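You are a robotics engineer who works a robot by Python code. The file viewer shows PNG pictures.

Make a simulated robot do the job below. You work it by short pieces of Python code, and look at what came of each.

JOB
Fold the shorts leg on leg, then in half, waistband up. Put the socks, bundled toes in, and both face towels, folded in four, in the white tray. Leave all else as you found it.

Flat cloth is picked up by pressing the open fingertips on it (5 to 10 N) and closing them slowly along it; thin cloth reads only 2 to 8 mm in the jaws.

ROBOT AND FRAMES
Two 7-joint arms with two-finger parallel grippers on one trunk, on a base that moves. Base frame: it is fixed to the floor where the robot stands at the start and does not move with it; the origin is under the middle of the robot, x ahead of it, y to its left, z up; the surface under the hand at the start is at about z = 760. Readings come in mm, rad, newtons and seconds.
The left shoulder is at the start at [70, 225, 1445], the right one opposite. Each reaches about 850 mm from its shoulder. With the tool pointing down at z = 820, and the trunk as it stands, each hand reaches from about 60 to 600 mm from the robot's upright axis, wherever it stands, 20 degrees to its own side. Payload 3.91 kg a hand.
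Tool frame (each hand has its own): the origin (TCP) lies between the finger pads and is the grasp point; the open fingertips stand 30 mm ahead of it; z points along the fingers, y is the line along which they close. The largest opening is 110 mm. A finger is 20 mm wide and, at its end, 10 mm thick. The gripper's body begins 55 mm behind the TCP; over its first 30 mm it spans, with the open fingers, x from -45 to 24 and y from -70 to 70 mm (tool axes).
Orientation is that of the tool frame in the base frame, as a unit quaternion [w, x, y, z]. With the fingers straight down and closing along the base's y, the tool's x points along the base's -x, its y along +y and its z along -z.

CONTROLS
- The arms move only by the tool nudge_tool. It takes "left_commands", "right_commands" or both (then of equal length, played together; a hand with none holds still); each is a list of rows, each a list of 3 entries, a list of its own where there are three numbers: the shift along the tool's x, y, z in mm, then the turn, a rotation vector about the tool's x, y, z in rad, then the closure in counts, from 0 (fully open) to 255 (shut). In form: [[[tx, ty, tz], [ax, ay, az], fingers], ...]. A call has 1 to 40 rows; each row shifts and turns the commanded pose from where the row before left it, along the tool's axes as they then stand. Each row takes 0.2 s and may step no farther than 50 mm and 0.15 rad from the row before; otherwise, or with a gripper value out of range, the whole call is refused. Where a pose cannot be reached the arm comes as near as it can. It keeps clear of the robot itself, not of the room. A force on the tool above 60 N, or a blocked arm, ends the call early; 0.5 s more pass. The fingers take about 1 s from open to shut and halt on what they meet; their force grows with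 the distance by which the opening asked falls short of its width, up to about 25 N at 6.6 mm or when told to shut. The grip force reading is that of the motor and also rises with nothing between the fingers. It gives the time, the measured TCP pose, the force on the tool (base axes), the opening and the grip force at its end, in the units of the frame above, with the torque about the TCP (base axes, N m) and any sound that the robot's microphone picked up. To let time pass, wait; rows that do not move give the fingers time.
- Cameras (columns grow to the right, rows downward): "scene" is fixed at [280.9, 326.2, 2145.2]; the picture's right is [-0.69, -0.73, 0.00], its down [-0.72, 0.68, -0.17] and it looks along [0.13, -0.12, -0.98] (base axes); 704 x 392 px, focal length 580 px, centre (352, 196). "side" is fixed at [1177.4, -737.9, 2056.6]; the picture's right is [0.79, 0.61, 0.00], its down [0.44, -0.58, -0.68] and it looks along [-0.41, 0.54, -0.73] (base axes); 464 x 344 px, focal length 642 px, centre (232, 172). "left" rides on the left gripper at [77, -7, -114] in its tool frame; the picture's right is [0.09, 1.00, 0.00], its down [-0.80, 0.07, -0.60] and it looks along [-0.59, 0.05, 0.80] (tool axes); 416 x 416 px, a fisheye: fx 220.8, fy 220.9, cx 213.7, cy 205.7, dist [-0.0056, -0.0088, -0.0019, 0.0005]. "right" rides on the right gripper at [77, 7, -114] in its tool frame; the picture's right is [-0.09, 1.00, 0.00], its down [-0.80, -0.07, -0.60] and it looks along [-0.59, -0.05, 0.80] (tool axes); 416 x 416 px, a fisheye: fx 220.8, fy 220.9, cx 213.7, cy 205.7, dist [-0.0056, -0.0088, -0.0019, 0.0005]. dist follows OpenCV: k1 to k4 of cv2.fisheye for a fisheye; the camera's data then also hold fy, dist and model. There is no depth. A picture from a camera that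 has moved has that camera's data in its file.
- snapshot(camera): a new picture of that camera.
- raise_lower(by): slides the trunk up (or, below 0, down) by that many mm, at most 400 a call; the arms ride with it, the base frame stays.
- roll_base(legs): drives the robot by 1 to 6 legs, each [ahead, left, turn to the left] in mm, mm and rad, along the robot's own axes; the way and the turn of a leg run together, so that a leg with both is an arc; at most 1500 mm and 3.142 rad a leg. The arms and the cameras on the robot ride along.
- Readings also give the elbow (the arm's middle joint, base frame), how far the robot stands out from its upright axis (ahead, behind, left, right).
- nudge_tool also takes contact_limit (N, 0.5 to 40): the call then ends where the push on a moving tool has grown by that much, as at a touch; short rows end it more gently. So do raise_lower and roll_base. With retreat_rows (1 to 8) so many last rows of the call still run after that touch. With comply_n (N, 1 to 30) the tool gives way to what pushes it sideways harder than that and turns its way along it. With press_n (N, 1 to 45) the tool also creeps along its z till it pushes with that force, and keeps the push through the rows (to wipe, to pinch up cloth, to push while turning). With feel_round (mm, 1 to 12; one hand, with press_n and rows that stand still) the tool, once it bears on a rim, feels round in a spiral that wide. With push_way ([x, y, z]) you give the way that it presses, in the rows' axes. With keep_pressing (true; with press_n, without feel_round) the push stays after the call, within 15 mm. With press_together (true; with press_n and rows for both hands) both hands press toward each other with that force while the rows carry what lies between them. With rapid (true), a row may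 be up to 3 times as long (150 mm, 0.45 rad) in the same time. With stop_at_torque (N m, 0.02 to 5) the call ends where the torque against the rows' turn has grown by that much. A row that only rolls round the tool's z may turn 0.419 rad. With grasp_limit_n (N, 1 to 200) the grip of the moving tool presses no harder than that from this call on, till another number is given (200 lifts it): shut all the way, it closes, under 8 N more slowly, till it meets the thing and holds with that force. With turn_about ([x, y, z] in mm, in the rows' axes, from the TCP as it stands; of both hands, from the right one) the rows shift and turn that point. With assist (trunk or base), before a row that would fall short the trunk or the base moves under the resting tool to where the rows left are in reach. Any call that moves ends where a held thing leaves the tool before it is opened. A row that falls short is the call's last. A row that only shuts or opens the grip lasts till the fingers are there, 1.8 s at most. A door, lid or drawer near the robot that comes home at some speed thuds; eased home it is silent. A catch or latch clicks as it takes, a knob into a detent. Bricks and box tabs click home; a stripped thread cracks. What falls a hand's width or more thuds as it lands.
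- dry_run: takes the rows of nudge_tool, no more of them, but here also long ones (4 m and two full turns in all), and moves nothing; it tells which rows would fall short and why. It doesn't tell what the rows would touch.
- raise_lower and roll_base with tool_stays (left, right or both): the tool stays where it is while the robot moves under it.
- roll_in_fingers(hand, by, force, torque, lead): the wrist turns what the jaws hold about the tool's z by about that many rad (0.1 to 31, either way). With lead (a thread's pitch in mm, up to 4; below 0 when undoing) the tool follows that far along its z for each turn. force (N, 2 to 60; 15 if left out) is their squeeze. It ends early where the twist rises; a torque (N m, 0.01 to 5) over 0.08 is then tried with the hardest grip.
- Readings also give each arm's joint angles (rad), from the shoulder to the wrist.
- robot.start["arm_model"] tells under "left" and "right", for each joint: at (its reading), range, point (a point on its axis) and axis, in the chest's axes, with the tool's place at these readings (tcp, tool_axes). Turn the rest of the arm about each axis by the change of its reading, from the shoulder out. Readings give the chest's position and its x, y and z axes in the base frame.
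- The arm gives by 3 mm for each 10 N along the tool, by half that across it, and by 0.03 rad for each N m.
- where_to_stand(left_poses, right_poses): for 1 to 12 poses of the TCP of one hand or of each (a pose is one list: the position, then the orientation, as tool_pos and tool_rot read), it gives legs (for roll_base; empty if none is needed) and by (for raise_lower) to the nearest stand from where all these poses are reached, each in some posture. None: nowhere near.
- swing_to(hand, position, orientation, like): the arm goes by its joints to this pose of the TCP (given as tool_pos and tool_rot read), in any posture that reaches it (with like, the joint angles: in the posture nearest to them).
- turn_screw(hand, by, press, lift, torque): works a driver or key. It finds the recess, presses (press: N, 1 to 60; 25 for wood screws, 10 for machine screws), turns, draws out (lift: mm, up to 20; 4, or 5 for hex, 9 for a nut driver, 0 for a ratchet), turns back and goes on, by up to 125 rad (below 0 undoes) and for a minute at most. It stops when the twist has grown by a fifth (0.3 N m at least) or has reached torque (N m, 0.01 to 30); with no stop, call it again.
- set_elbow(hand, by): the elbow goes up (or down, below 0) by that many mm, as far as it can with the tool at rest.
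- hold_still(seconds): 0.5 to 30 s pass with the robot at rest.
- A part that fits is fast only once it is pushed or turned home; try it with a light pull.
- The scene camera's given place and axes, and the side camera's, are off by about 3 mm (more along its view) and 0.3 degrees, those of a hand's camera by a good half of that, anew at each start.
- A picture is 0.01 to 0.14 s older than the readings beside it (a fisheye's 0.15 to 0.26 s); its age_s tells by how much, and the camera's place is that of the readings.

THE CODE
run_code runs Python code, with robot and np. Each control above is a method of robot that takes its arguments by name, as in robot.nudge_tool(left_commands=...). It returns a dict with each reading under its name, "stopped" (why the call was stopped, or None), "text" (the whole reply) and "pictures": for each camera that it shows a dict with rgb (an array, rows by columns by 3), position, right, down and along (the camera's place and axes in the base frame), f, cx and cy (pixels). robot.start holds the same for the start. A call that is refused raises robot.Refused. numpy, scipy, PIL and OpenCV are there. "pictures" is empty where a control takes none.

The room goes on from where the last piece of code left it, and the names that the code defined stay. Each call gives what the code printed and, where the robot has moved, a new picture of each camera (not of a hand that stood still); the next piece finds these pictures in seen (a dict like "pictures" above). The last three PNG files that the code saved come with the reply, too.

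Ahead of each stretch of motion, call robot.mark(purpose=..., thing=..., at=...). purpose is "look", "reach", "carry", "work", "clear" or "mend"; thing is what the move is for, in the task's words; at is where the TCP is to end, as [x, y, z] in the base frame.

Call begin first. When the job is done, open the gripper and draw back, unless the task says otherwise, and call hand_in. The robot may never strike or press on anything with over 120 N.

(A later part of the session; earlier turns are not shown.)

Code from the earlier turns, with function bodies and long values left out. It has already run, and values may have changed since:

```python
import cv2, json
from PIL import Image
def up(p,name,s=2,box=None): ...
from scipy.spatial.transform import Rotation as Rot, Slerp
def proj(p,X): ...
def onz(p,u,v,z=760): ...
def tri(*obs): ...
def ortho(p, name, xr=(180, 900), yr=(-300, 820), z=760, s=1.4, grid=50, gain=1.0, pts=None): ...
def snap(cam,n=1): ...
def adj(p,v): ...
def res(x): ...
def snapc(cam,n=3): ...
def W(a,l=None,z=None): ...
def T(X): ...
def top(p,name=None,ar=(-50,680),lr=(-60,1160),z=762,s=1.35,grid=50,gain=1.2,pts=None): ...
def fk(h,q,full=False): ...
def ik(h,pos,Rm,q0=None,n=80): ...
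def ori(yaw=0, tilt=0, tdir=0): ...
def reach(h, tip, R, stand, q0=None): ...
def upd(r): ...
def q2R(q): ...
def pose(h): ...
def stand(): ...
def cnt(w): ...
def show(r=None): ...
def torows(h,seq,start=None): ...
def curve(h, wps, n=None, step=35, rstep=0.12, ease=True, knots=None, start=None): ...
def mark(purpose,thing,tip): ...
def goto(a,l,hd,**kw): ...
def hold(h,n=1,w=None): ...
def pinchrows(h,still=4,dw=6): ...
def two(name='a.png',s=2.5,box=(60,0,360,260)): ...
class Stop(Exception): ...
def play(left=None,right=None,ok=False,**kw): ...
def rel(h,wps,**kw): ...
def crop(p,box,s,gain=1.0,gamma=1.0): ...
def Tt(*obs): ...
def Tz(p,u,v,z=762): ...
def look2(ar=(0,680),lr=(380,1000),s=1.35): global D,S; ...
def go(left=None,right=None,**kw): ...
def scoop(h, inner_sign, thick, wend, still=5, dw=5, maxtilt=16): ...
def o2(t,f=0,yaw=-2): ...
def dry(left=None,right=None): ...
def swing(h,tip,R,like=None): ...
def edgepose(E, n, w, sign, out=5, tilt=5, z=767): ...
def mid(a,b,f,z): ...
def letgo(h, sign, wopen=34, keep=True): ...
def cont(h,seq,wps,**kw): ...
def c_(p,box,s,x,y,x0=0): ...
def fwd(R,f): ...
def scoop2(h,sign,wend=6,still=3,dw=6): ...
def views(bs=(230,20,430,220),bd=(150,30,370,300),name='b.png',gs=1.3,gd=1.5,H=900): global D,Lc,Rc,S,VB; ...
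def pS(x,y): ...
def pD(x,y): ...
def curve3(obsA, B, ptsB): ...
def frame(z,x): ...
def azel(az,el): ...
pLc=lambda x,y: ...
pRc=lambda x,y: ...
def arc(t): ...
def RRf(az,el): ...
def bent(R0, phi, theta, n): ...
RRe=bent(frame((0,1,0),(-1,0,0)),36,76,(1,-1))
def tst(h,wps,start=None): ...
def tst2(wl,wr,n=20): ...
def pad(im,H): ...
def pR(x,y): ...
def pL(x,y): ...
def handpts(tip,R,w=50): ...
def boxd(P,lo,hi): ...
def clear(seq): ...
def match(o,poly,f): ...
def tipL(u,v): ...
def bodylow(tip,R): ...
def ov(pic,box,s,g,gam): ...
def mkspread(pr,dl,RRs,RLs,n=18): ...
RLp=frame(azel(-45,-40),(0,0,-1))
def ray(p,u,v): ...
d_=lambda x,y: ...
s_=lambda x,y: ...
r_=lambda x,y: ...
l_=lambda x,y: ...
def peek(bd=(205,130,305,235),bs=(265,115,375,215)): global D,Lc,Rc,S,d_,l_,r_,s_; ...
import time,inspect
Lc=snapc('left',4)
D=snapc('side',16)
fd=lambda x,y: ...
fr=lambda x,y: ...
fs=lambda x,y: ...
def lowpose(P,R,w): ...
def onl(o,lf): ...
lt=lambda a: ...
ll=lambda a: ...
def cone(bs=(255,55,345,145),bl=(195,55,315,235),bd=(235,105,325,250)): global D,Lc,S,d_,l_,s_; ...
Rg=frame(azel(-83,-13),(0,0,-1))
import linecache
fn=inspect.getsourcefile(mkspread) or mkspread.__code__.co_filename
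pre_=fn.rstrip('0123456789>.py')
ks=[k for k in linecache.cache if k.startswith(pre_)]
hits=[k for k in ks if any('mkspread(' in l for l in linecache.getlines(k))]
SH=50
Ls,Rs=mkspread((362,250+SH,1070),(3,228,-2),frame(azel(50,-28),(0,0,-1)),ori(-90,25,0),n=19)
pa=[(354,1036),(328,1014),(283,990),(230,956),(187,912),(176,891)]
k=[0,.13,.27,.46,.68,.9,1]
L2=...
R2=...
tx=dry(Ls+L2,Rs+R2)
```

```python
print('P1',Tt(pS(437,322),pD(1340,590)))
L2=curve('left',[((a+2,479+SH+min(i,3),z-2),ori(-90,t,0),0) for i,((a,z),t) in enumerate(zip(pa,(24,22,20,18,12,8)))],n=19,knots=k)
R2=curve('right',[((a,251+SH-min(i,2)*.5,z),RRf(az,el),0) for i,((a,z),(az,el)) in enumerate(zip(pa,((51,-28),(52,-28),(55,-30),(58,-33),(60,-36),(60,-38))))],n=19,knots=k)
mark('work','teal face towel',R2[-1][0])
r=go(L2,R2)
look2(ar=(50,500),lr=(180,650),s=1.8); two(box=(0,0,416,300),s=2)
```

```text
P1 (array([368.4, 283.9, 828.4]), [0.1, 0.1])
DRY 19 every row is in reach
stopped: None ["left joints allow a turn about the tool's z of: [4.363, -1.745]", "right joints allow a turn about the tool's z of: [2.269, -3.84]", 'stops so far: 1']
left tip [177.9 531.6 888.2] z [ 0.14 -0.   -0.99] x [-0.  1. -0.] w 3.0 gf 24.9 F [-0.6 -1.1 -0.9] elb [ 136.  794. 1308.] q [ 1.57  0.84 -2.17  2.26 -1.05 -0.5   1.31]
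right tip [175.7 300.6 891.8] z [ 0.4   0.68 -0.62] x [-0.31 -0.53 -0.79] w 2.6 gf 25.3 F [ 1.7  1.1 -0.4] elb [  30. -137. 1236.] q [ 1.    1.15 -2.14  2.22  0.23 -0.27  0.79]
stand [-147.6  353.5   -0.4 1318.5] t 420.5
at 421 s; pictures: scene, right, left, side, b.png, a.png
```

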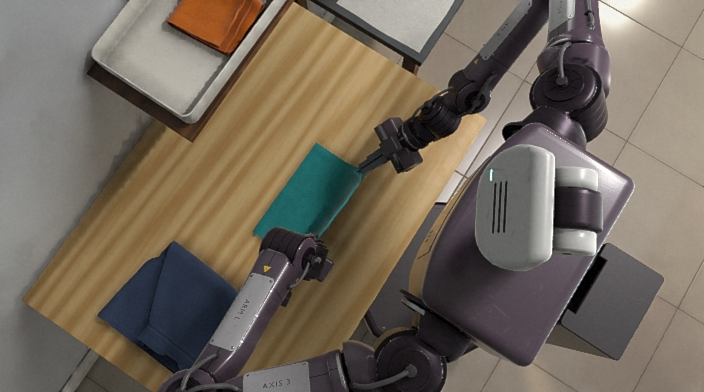

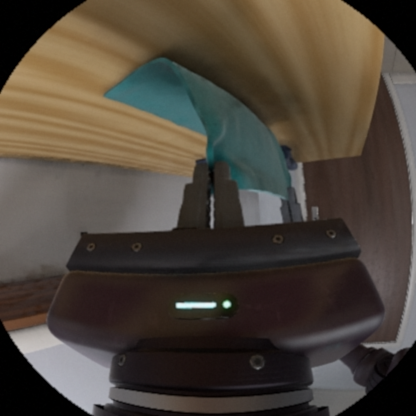

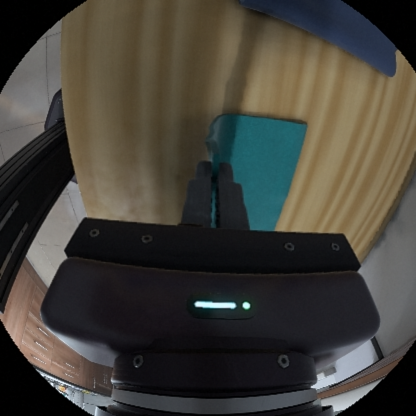

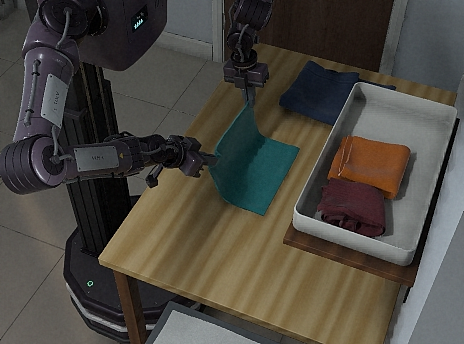

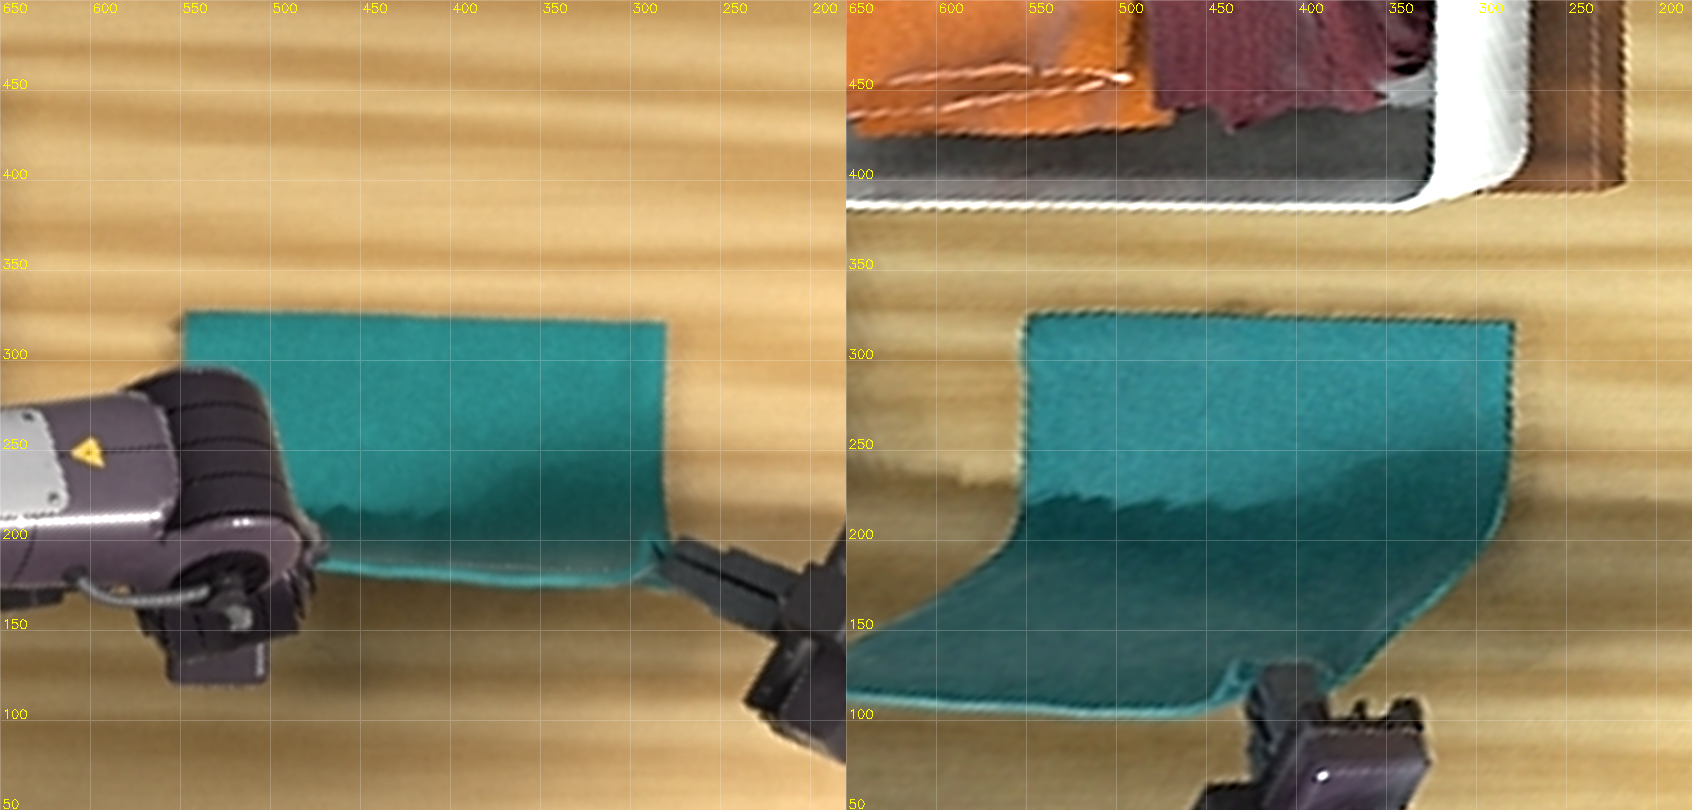

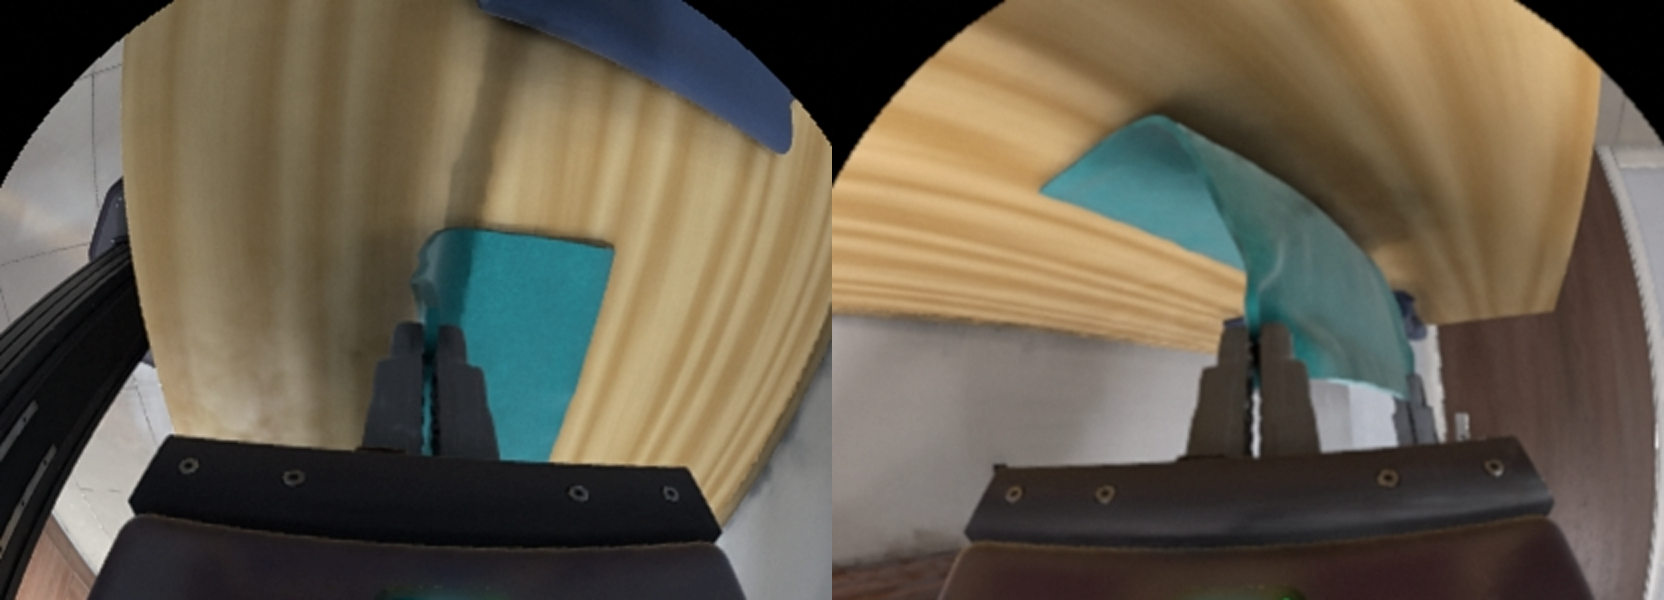

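```python
sr=Slerp([0,1],Rot.concatenate([pose('right')[1],RRe]))
pa=[(217,880),(264,842),(292,802),(301,776)]
k=[0,.25,.6,.86,1]
Ls=curve('left',[((a,l,z),ori(-90-y,t,0),0) for (a,z),l,t,y in zip(pa,(531.5,530.5,530,529.5),(0,-8,-14,-16),(0,.5,1,1))],n=14,knots=k)
Rs=curve('right',[((a+da,l,z+1),sr(t),0) for (a,z),l,da,t in zip(pa,(298.5,296.5,295,294),(-2,-3,-3,-3),(.3,.65,.92,1))],n=14,knots=k)
mark('work','teal face towel',Rs[-1][0])
r=go(Ls,Rs)
look2(ar=(100,450),lr=(210,610),s=2.1); two(box=(0,0,416,300),s=2)
```

```text
DRY 14 every row is in reach
stopped: None ["left joints allow a turn about the tool's z of: [4.014, -2.443]", "right joints allow a turn about the tool's z of: [2.967, -4.887]", 'stops so far: 1']
left tip [301.1 529.1 776.7] z [-0.27 -0.   -0.96] x [ 0.02  1.   -0.01] w 2.8 gf 25.4 F [-3.  -0.3 -1.2] elb [ 200.  671. 1244.] q [ 1.35  0.36 -2.15  1.16 -1.06  0.26  0.84]
right tip [297.6 294.7 777.6] z [ 0.35  0.51 -0.78] x [-0.74 -0.36 -0.57] w 2.6 gf 25.1 F [0.4 2.  2.1] elb [ 108.  -66. 1189.] q [ 1.    0.77 -1.95  1.68 -0.11 -0.26  1.55]
stand [-147.6  353.5   -0.4 1318.5] t 424.0
at 424 s; pictures: scene, right, left, side, b.png, a.png
```

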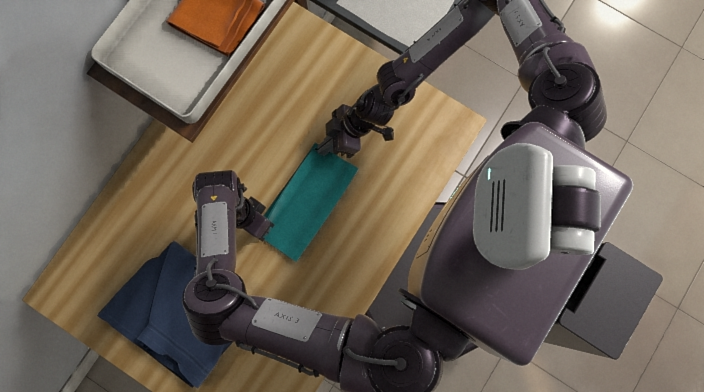

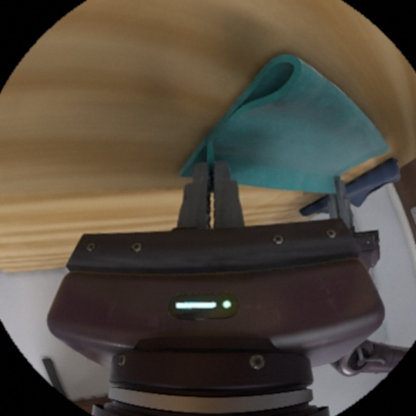

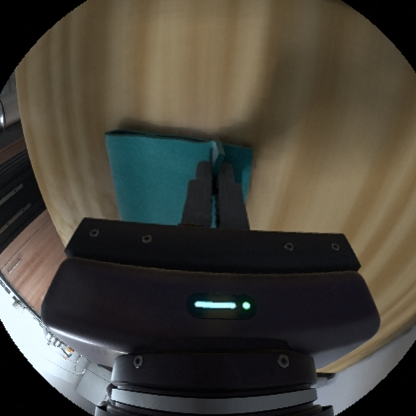

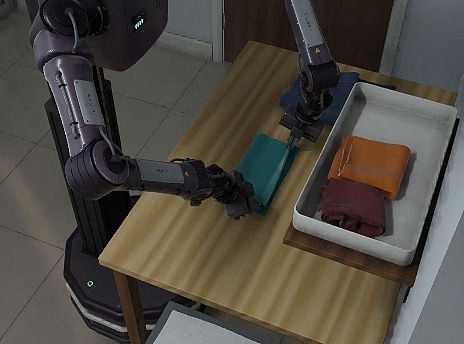

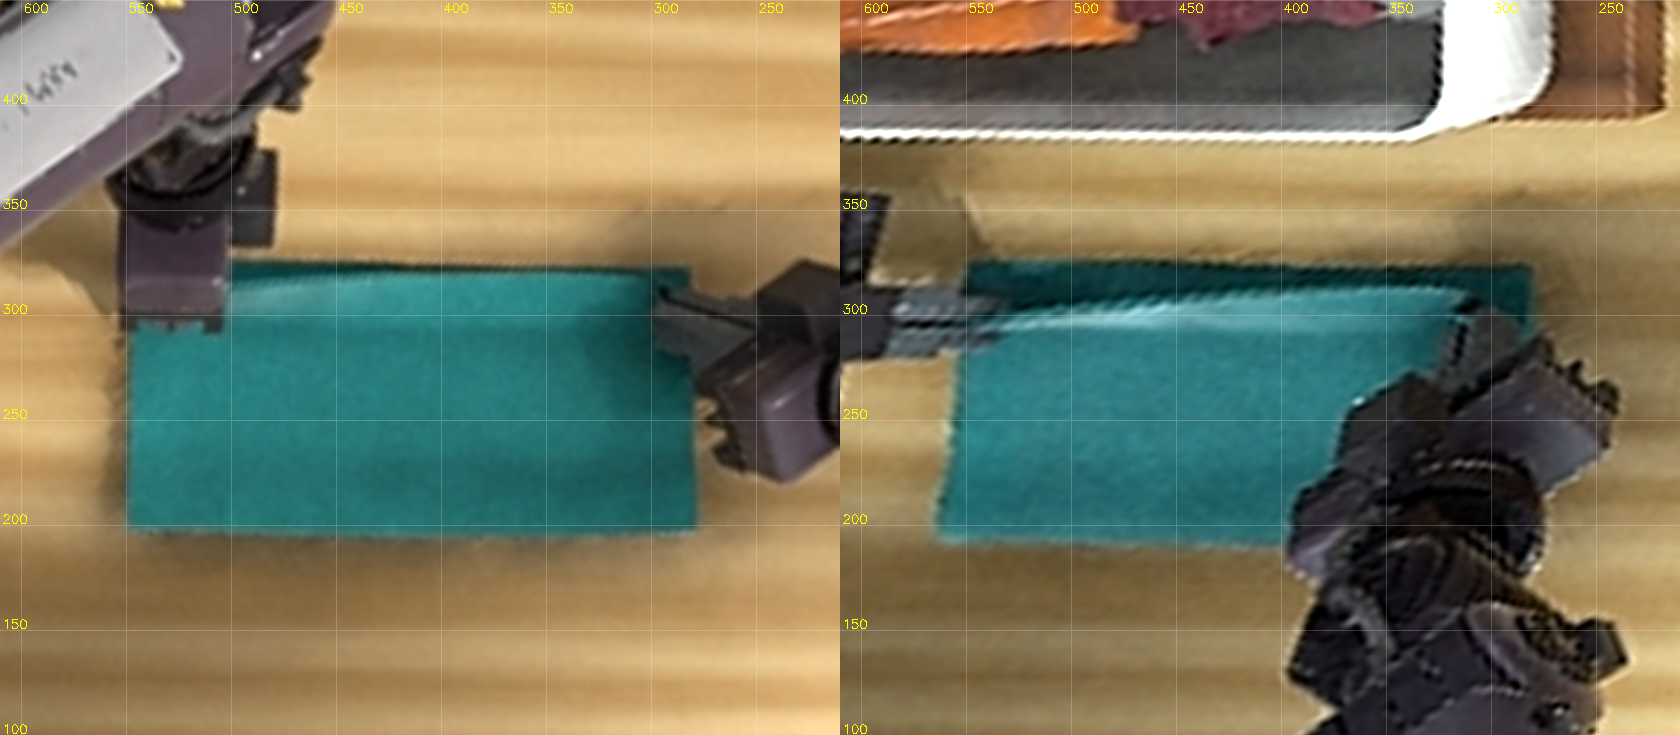

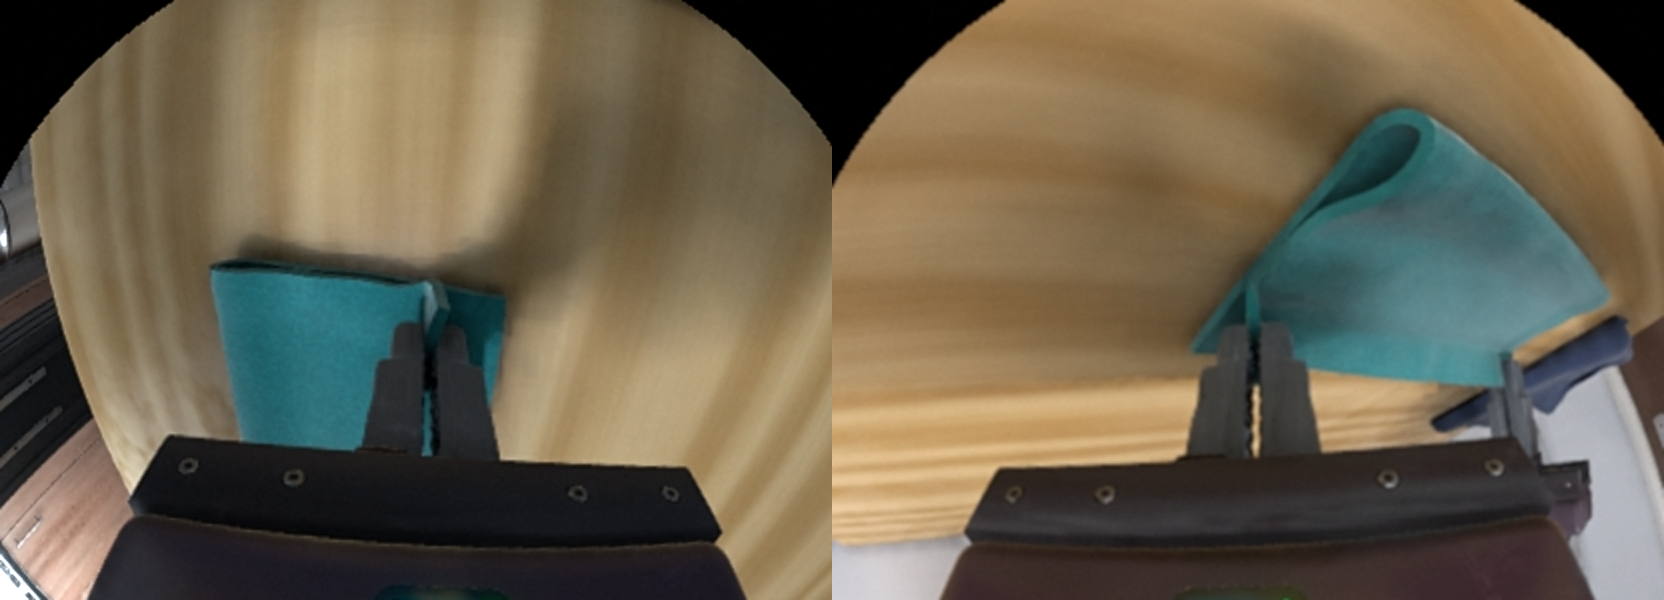

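```python
Ls=letgo('left',-1,28); Rs=letgo('right',1,26)
pl,Rl,_=Ls[-1]; pr_,Rr,_=Rs[-1]
Rm=ori(1,0,0)
Ls=cont('left',Ls,[(pl+[12,3,16],Rl,32),(pl+[10,10,50],ori(-84,14,200),38),((215,630,930),RLp,70)],n=19,knots=[0,.15,.33,1])
Rs=cont('right',Rs,[(pr_+[6,-10,16],Rr,32),(pr_+[4,-16,55],Slerp([0,1],Rot.concatenate([Rr,Rm]))(.2),38),((275,330,862),Slerp([0,1],Rot.concatenate([Rr,Rm]))(.6),52),((259,412,835),Rm,64)],n=19,knots=[0,.15,.33,.62,1])
print(clear(Rs)[-3:],clear(Ls)[-3:])
print(dry(right=Rs+[((258,415,800),Rm,64),((258,415,765),Rm,64)]))
mark('clear','teal face towel',Rs[-1][0])
r=go(Ls,Rs)
look2(ar=(100,450),lr=(210,610),s=2.1)
Rc=snapc('right',3)
Image.fromarray(top(Rc,None,ar=(160,360),lr=(250,580),z=766,s=4,grid=20,gain=1.2)).save('a.png')
```

```text
[(151, 83), (146, 79), (143, 75)] [(280, 153), (292, 158), (303, 162)]
every row is in reach
DRY 23 every row is in reach
stopped: None ["left joints allow a turn about the tool's z of: [3.84, -2.094]", "right joints allow a turn about the tool's z of: [0.175, -6.283]", 'stops so far: 1']
left tip [215.8 630.8 930.5] z [ 0.54 -0.54 -0.64] x [-0.46  0.46 -0.76] w 70.0 gf 0.2 F [ 0.9 -1.3 -0.8] elb [-129.  877. 1326.] q [ 1.24  1.81 -2.13  2.19 -0.06  0.14  0.88]
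right tip [259.1 411.8 833. ] z [ 0.   -0.01 -1.  ] x [-1.   -0.01 -0.  ] w 62.0 gf 0.0 F [ 2.   0.6 -0.3] elb [ 196.  139. 1197.] q [ 1.16  0.03 -1.7   1.3  -1.33 -0.36  2.8 ]
stand [-147.6  353.5   -0.4 1318.6] t 429.2
at 429 s; pictures: scene, right, left, side, b.png, a.png
```

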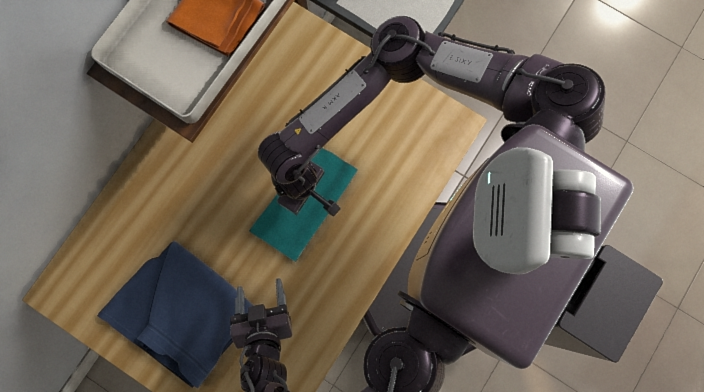

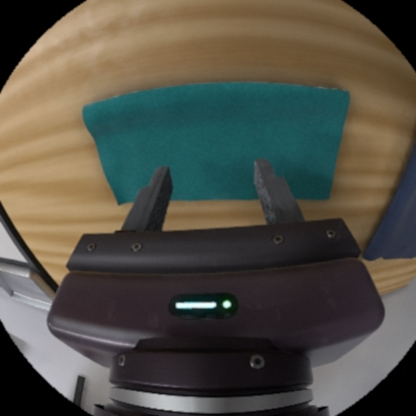

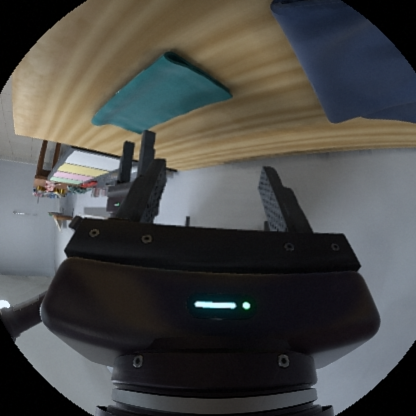

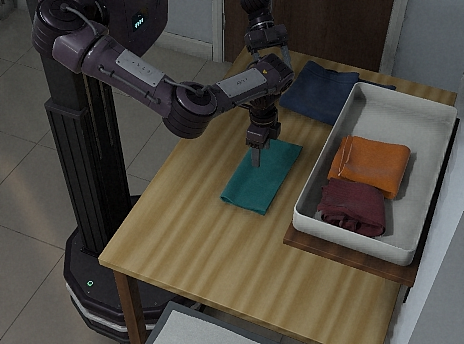

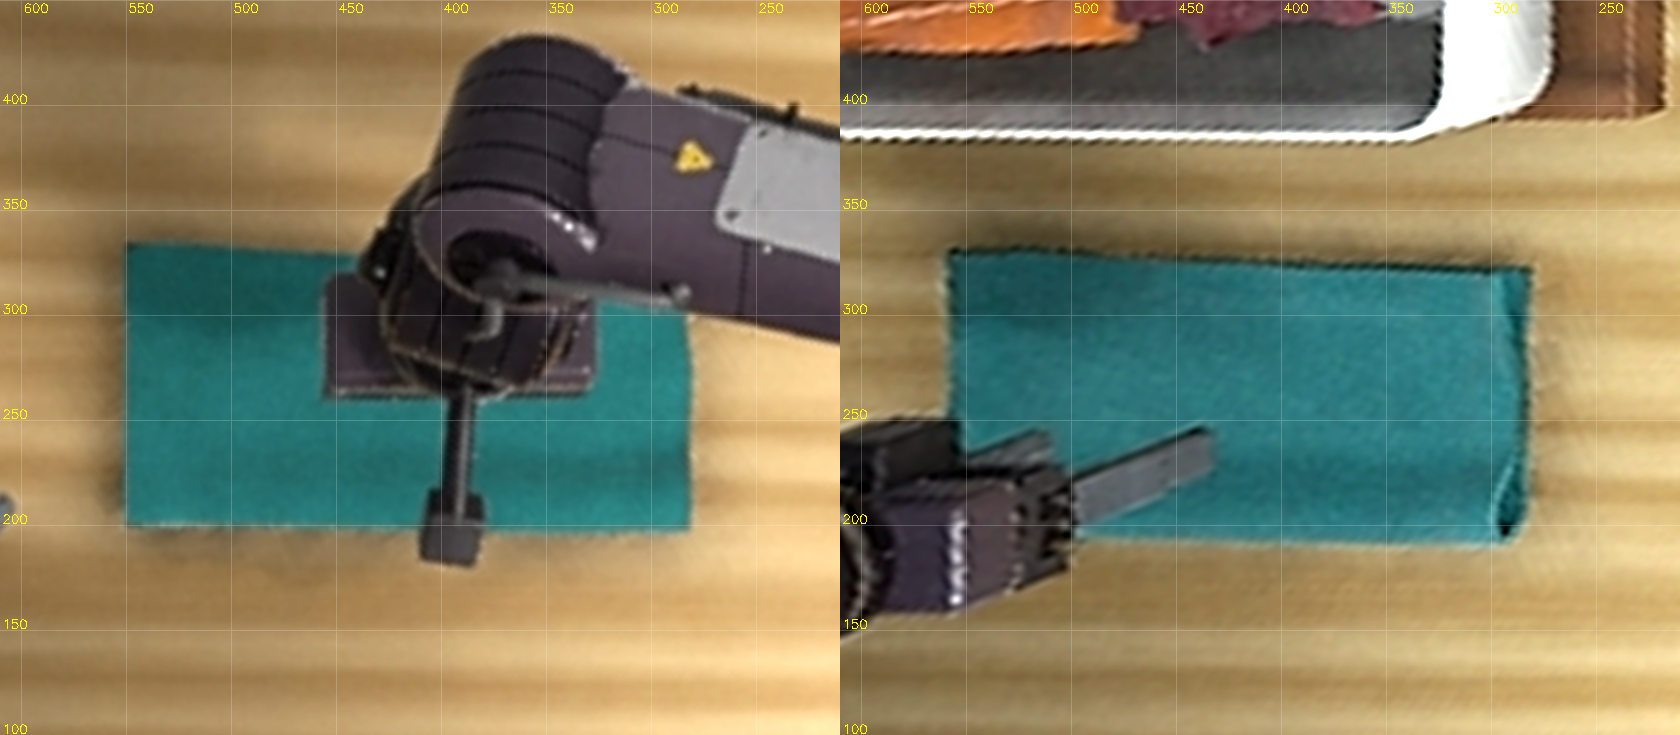

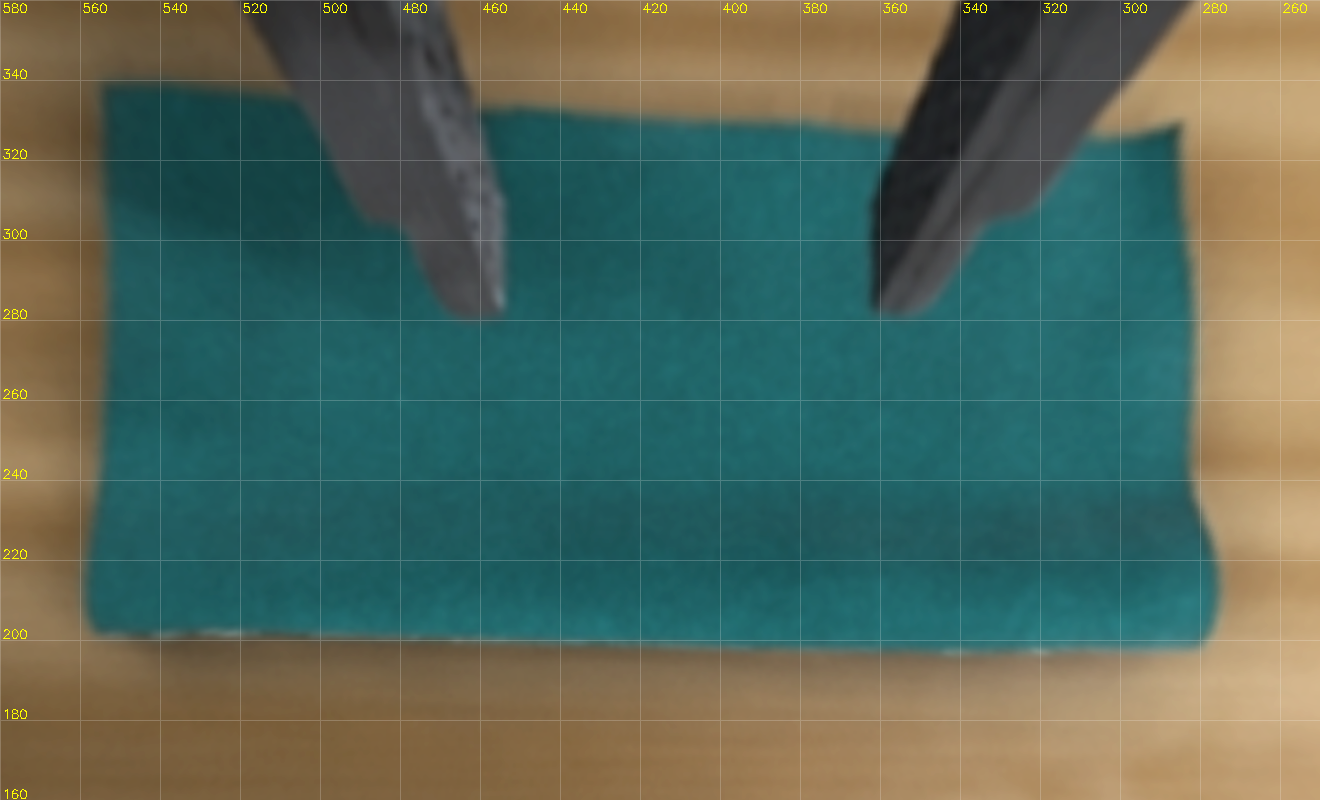

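```python
Rm=ori(-1.5,0,0)
seq=curve('right',[((262,413.5,790),Rm,64),((262,413.5,768),Rm,64)],n=7)
mark('reach','teal face towel',seq[-1][0])
r=go(None,seq,quiet=True)
p,R=pose('right')
mark('work','teal face towel',p)
r=play(None,[(p,R,64)]*4+[(p,R,w) for w in range(59,13,-5)]+[(p,R,0)]*3,press_n=7)
peek(bd=(205,115,315,225),bs=(240,150,360,270))
```

```text
DRY 7 every row is in reach
stopped: None ["right joints allow a turn about the tool's z of: [2.094, -6.283]", 'stops so far: 1']
left tip [215.  631.4 930.5] z [ 0.54 -0.54 -0.64] x [-0.46  0.46 -0.76] w 70.0 gf 0.1 F [ 2.  -1.  -0.8] elb [-130.  877. 1326.] q [ 1.24  1.81 -2.13  2.19 -0.06  0.14  0.88]
right tip [262.  414.  767.4] z [ 0.  0. -1.] x [-1.    0.02  0.  ] w 10.6 gf 23.6 F [1.5 0.2 7.5] elb [ 182.  157. 1171.] q [ 1.07 -0.02 -1.78  1.1  -1.16 -0.36  2.69]
stand [-147.6  353.5   -0.4 1318.1] t 437.6
at 438 s; pictures: scene, right, side, a.png, b.png
```

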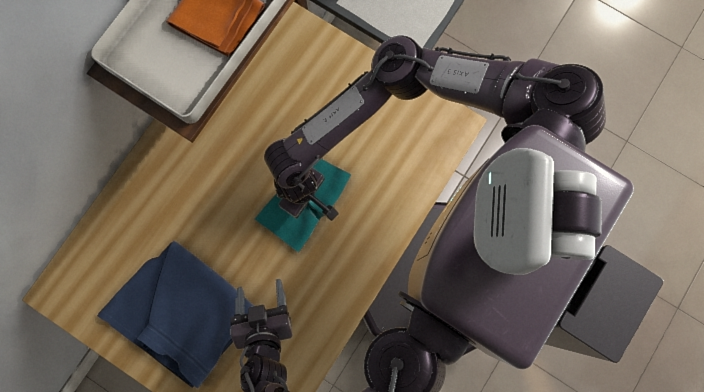

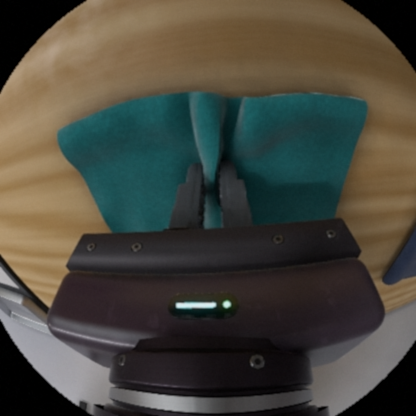

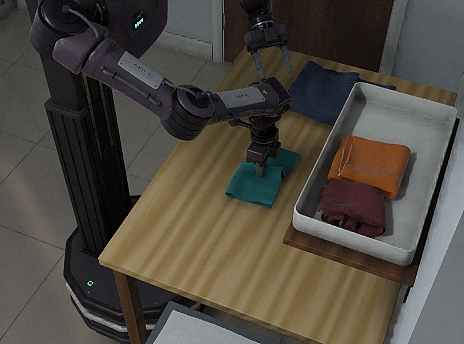

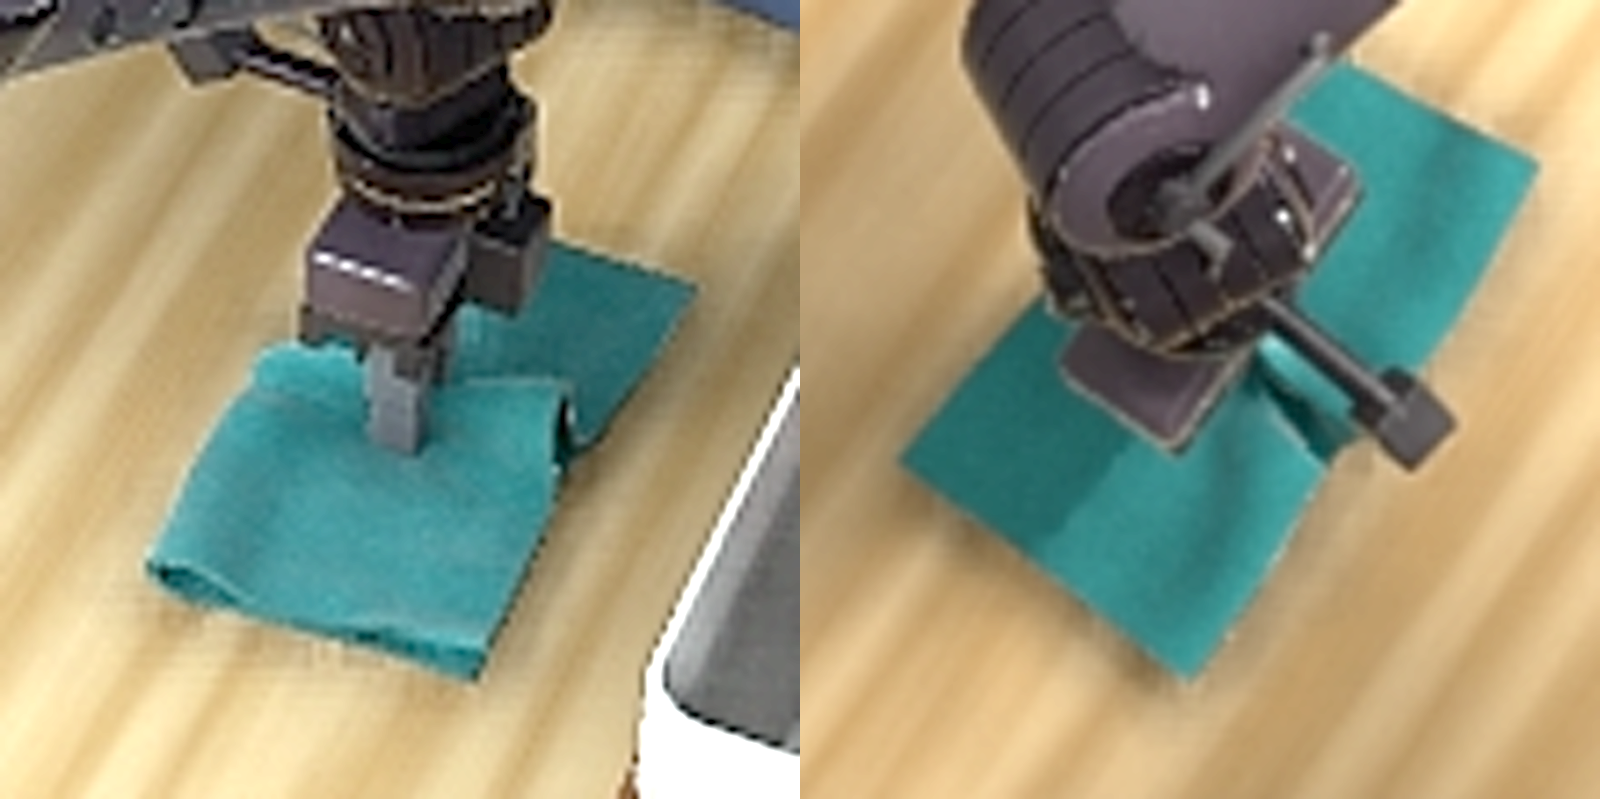

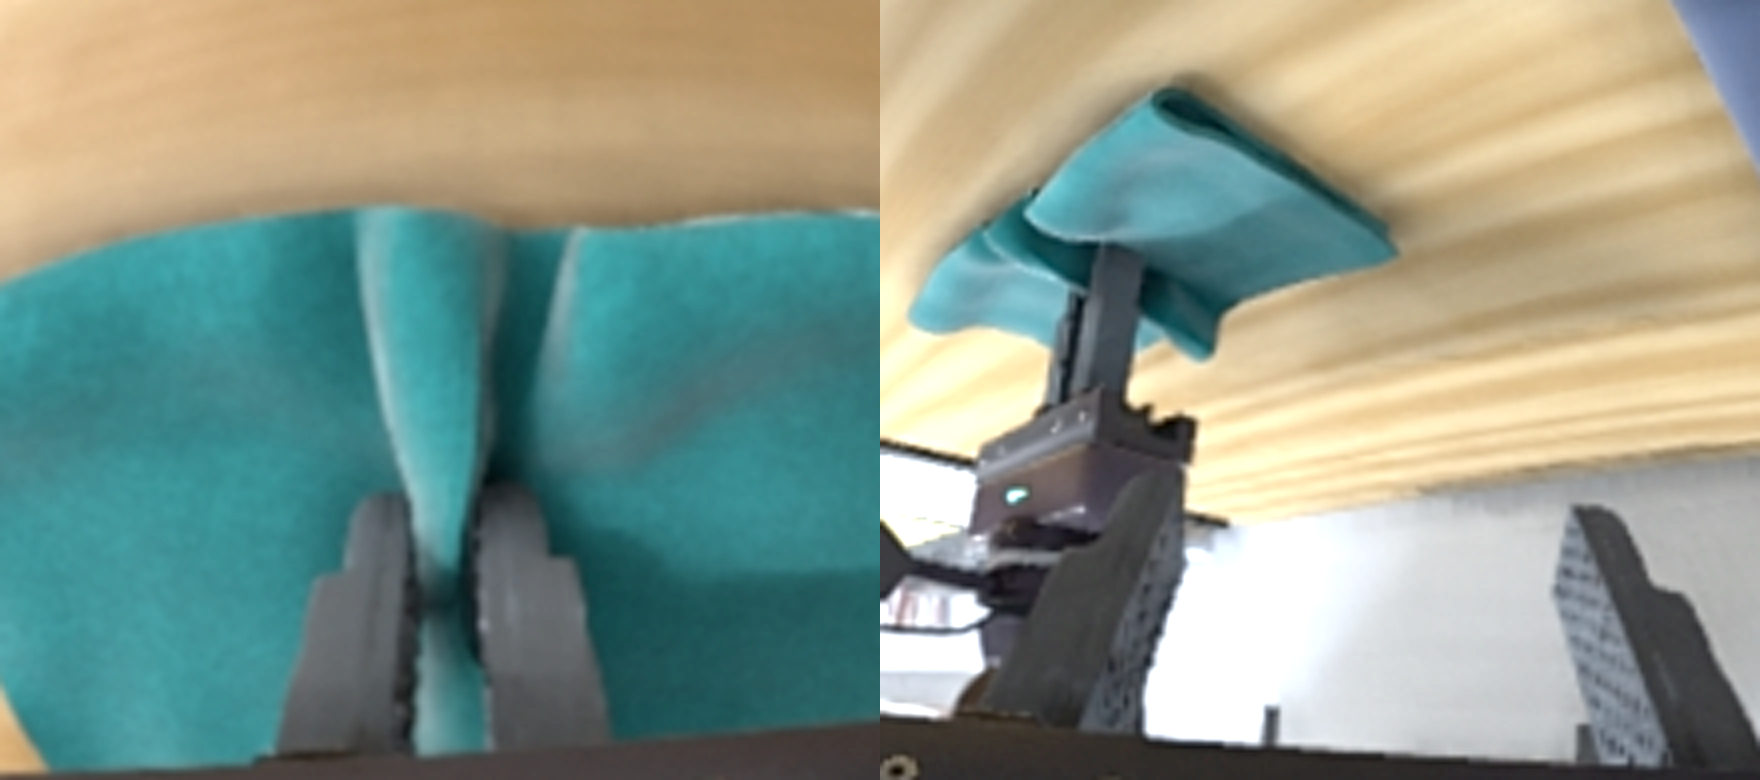

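```python
look2(ar=(130,400),lr=(250,580),s=2.6)
Image.fromarray(np.hstack([crop(D,(220,150,305,215),11,2.0,0.75),crop(Lc,(130,50,230,140),7.95,1.7,0.8)[:715]])).save('a.png')
```

```text
at 438 s; pictures: b.png, a.png
```

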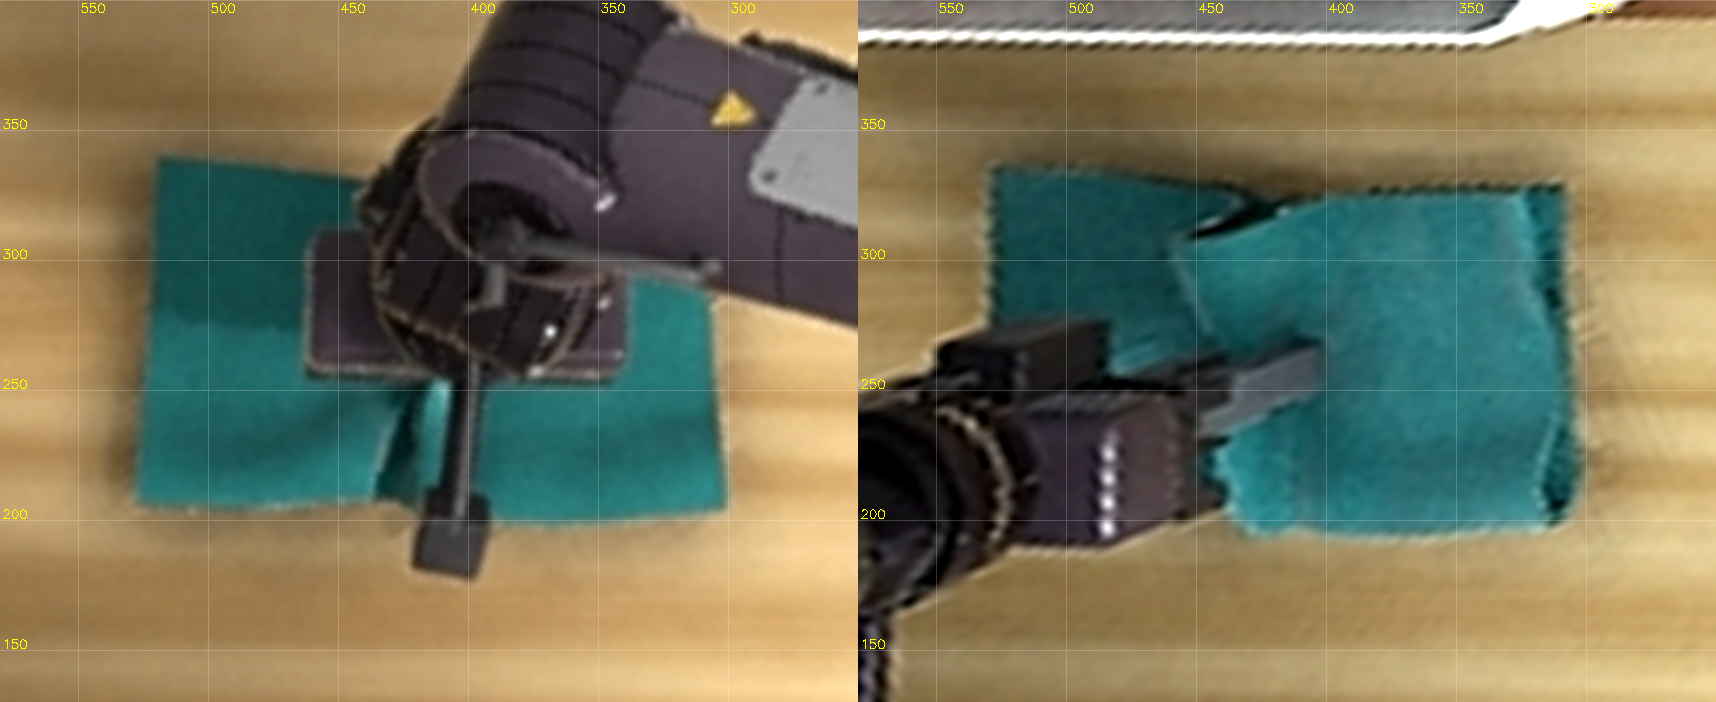

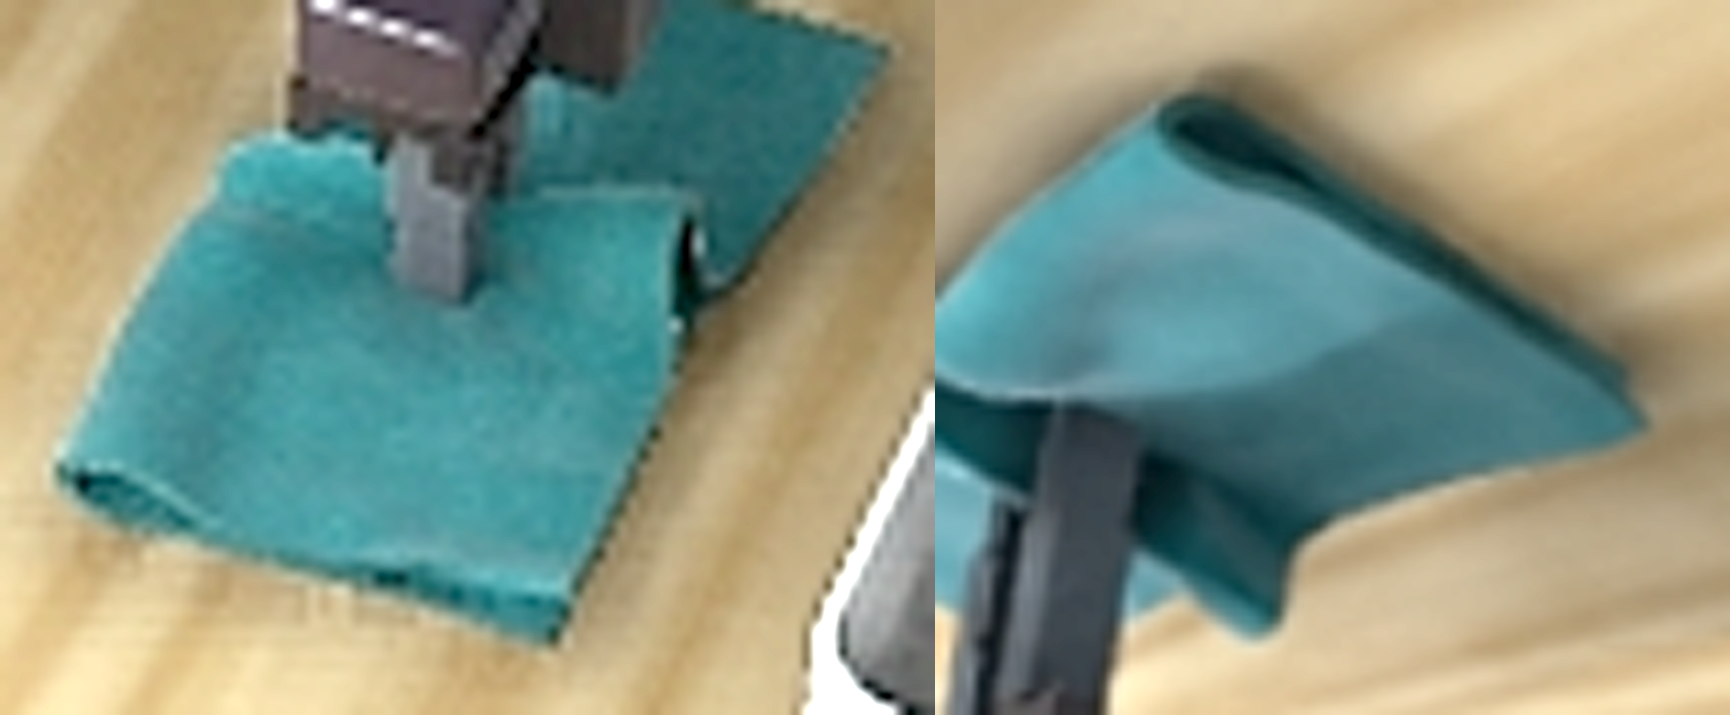

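```python
p,R=pose('right')
seq=curve('right',[(p+[0,0,10],R,0),(p+[0,0,80],R,0),((268,408,935),ori(8,3,0),0)],n=14,knots=[0,.16,.55,1])
mark('carry','teal face towel',(545,370,1100))
r=go(None,seq)
peek(bd=(205,100,315,210),bs=(240,150,360,270))
Image.fromarray(np.hstack([crop(Rc,(110,20,320,235),4,1.6,0.85),crop(Lc,(70,50,210,193),6.01,1.8,0.8)[:860].repeat(1,0)[:859].tolist() if 0 else cv2.resize(crop(Lc,(70,50,210,193),6,1.8,0.8),(840,860))])).save('b.png')
```

```text
DRY 14 every row is in reach
stopped: None ["right joints allow a turn about the tool's z of: [0.0, -4.538]", 'stops so far: 1']
left tip [215.1 631.4 930.2] z [ 0.54 -0.54 -0.65] x [-0.46  0.45 -0.76] w 70.0 gf 0.0 F [ 1.6 -1.1  0.1] elb [-131.  877. 1325.] q [ 1.24  1.81 -2.13  2.2  -0.06  0.14  0.88]
right tip [268.1 407.3 932.2] z [ 0.05 -0.   -1.  ] x [-0.99 -0.14 -0.05] w 9.8 gf 22.0 F [ 1.5 -0.2 -0.8] elb [ 221.  129. 1296.] q [ 1.52  0.07 -1.8   1.57 -1.33 -0.1   2.93]
stand [-147.6  353.5   -0.4 1317.2] t 440.9
at 442 s; pictures: scene, right, side, a.png, b.png
```

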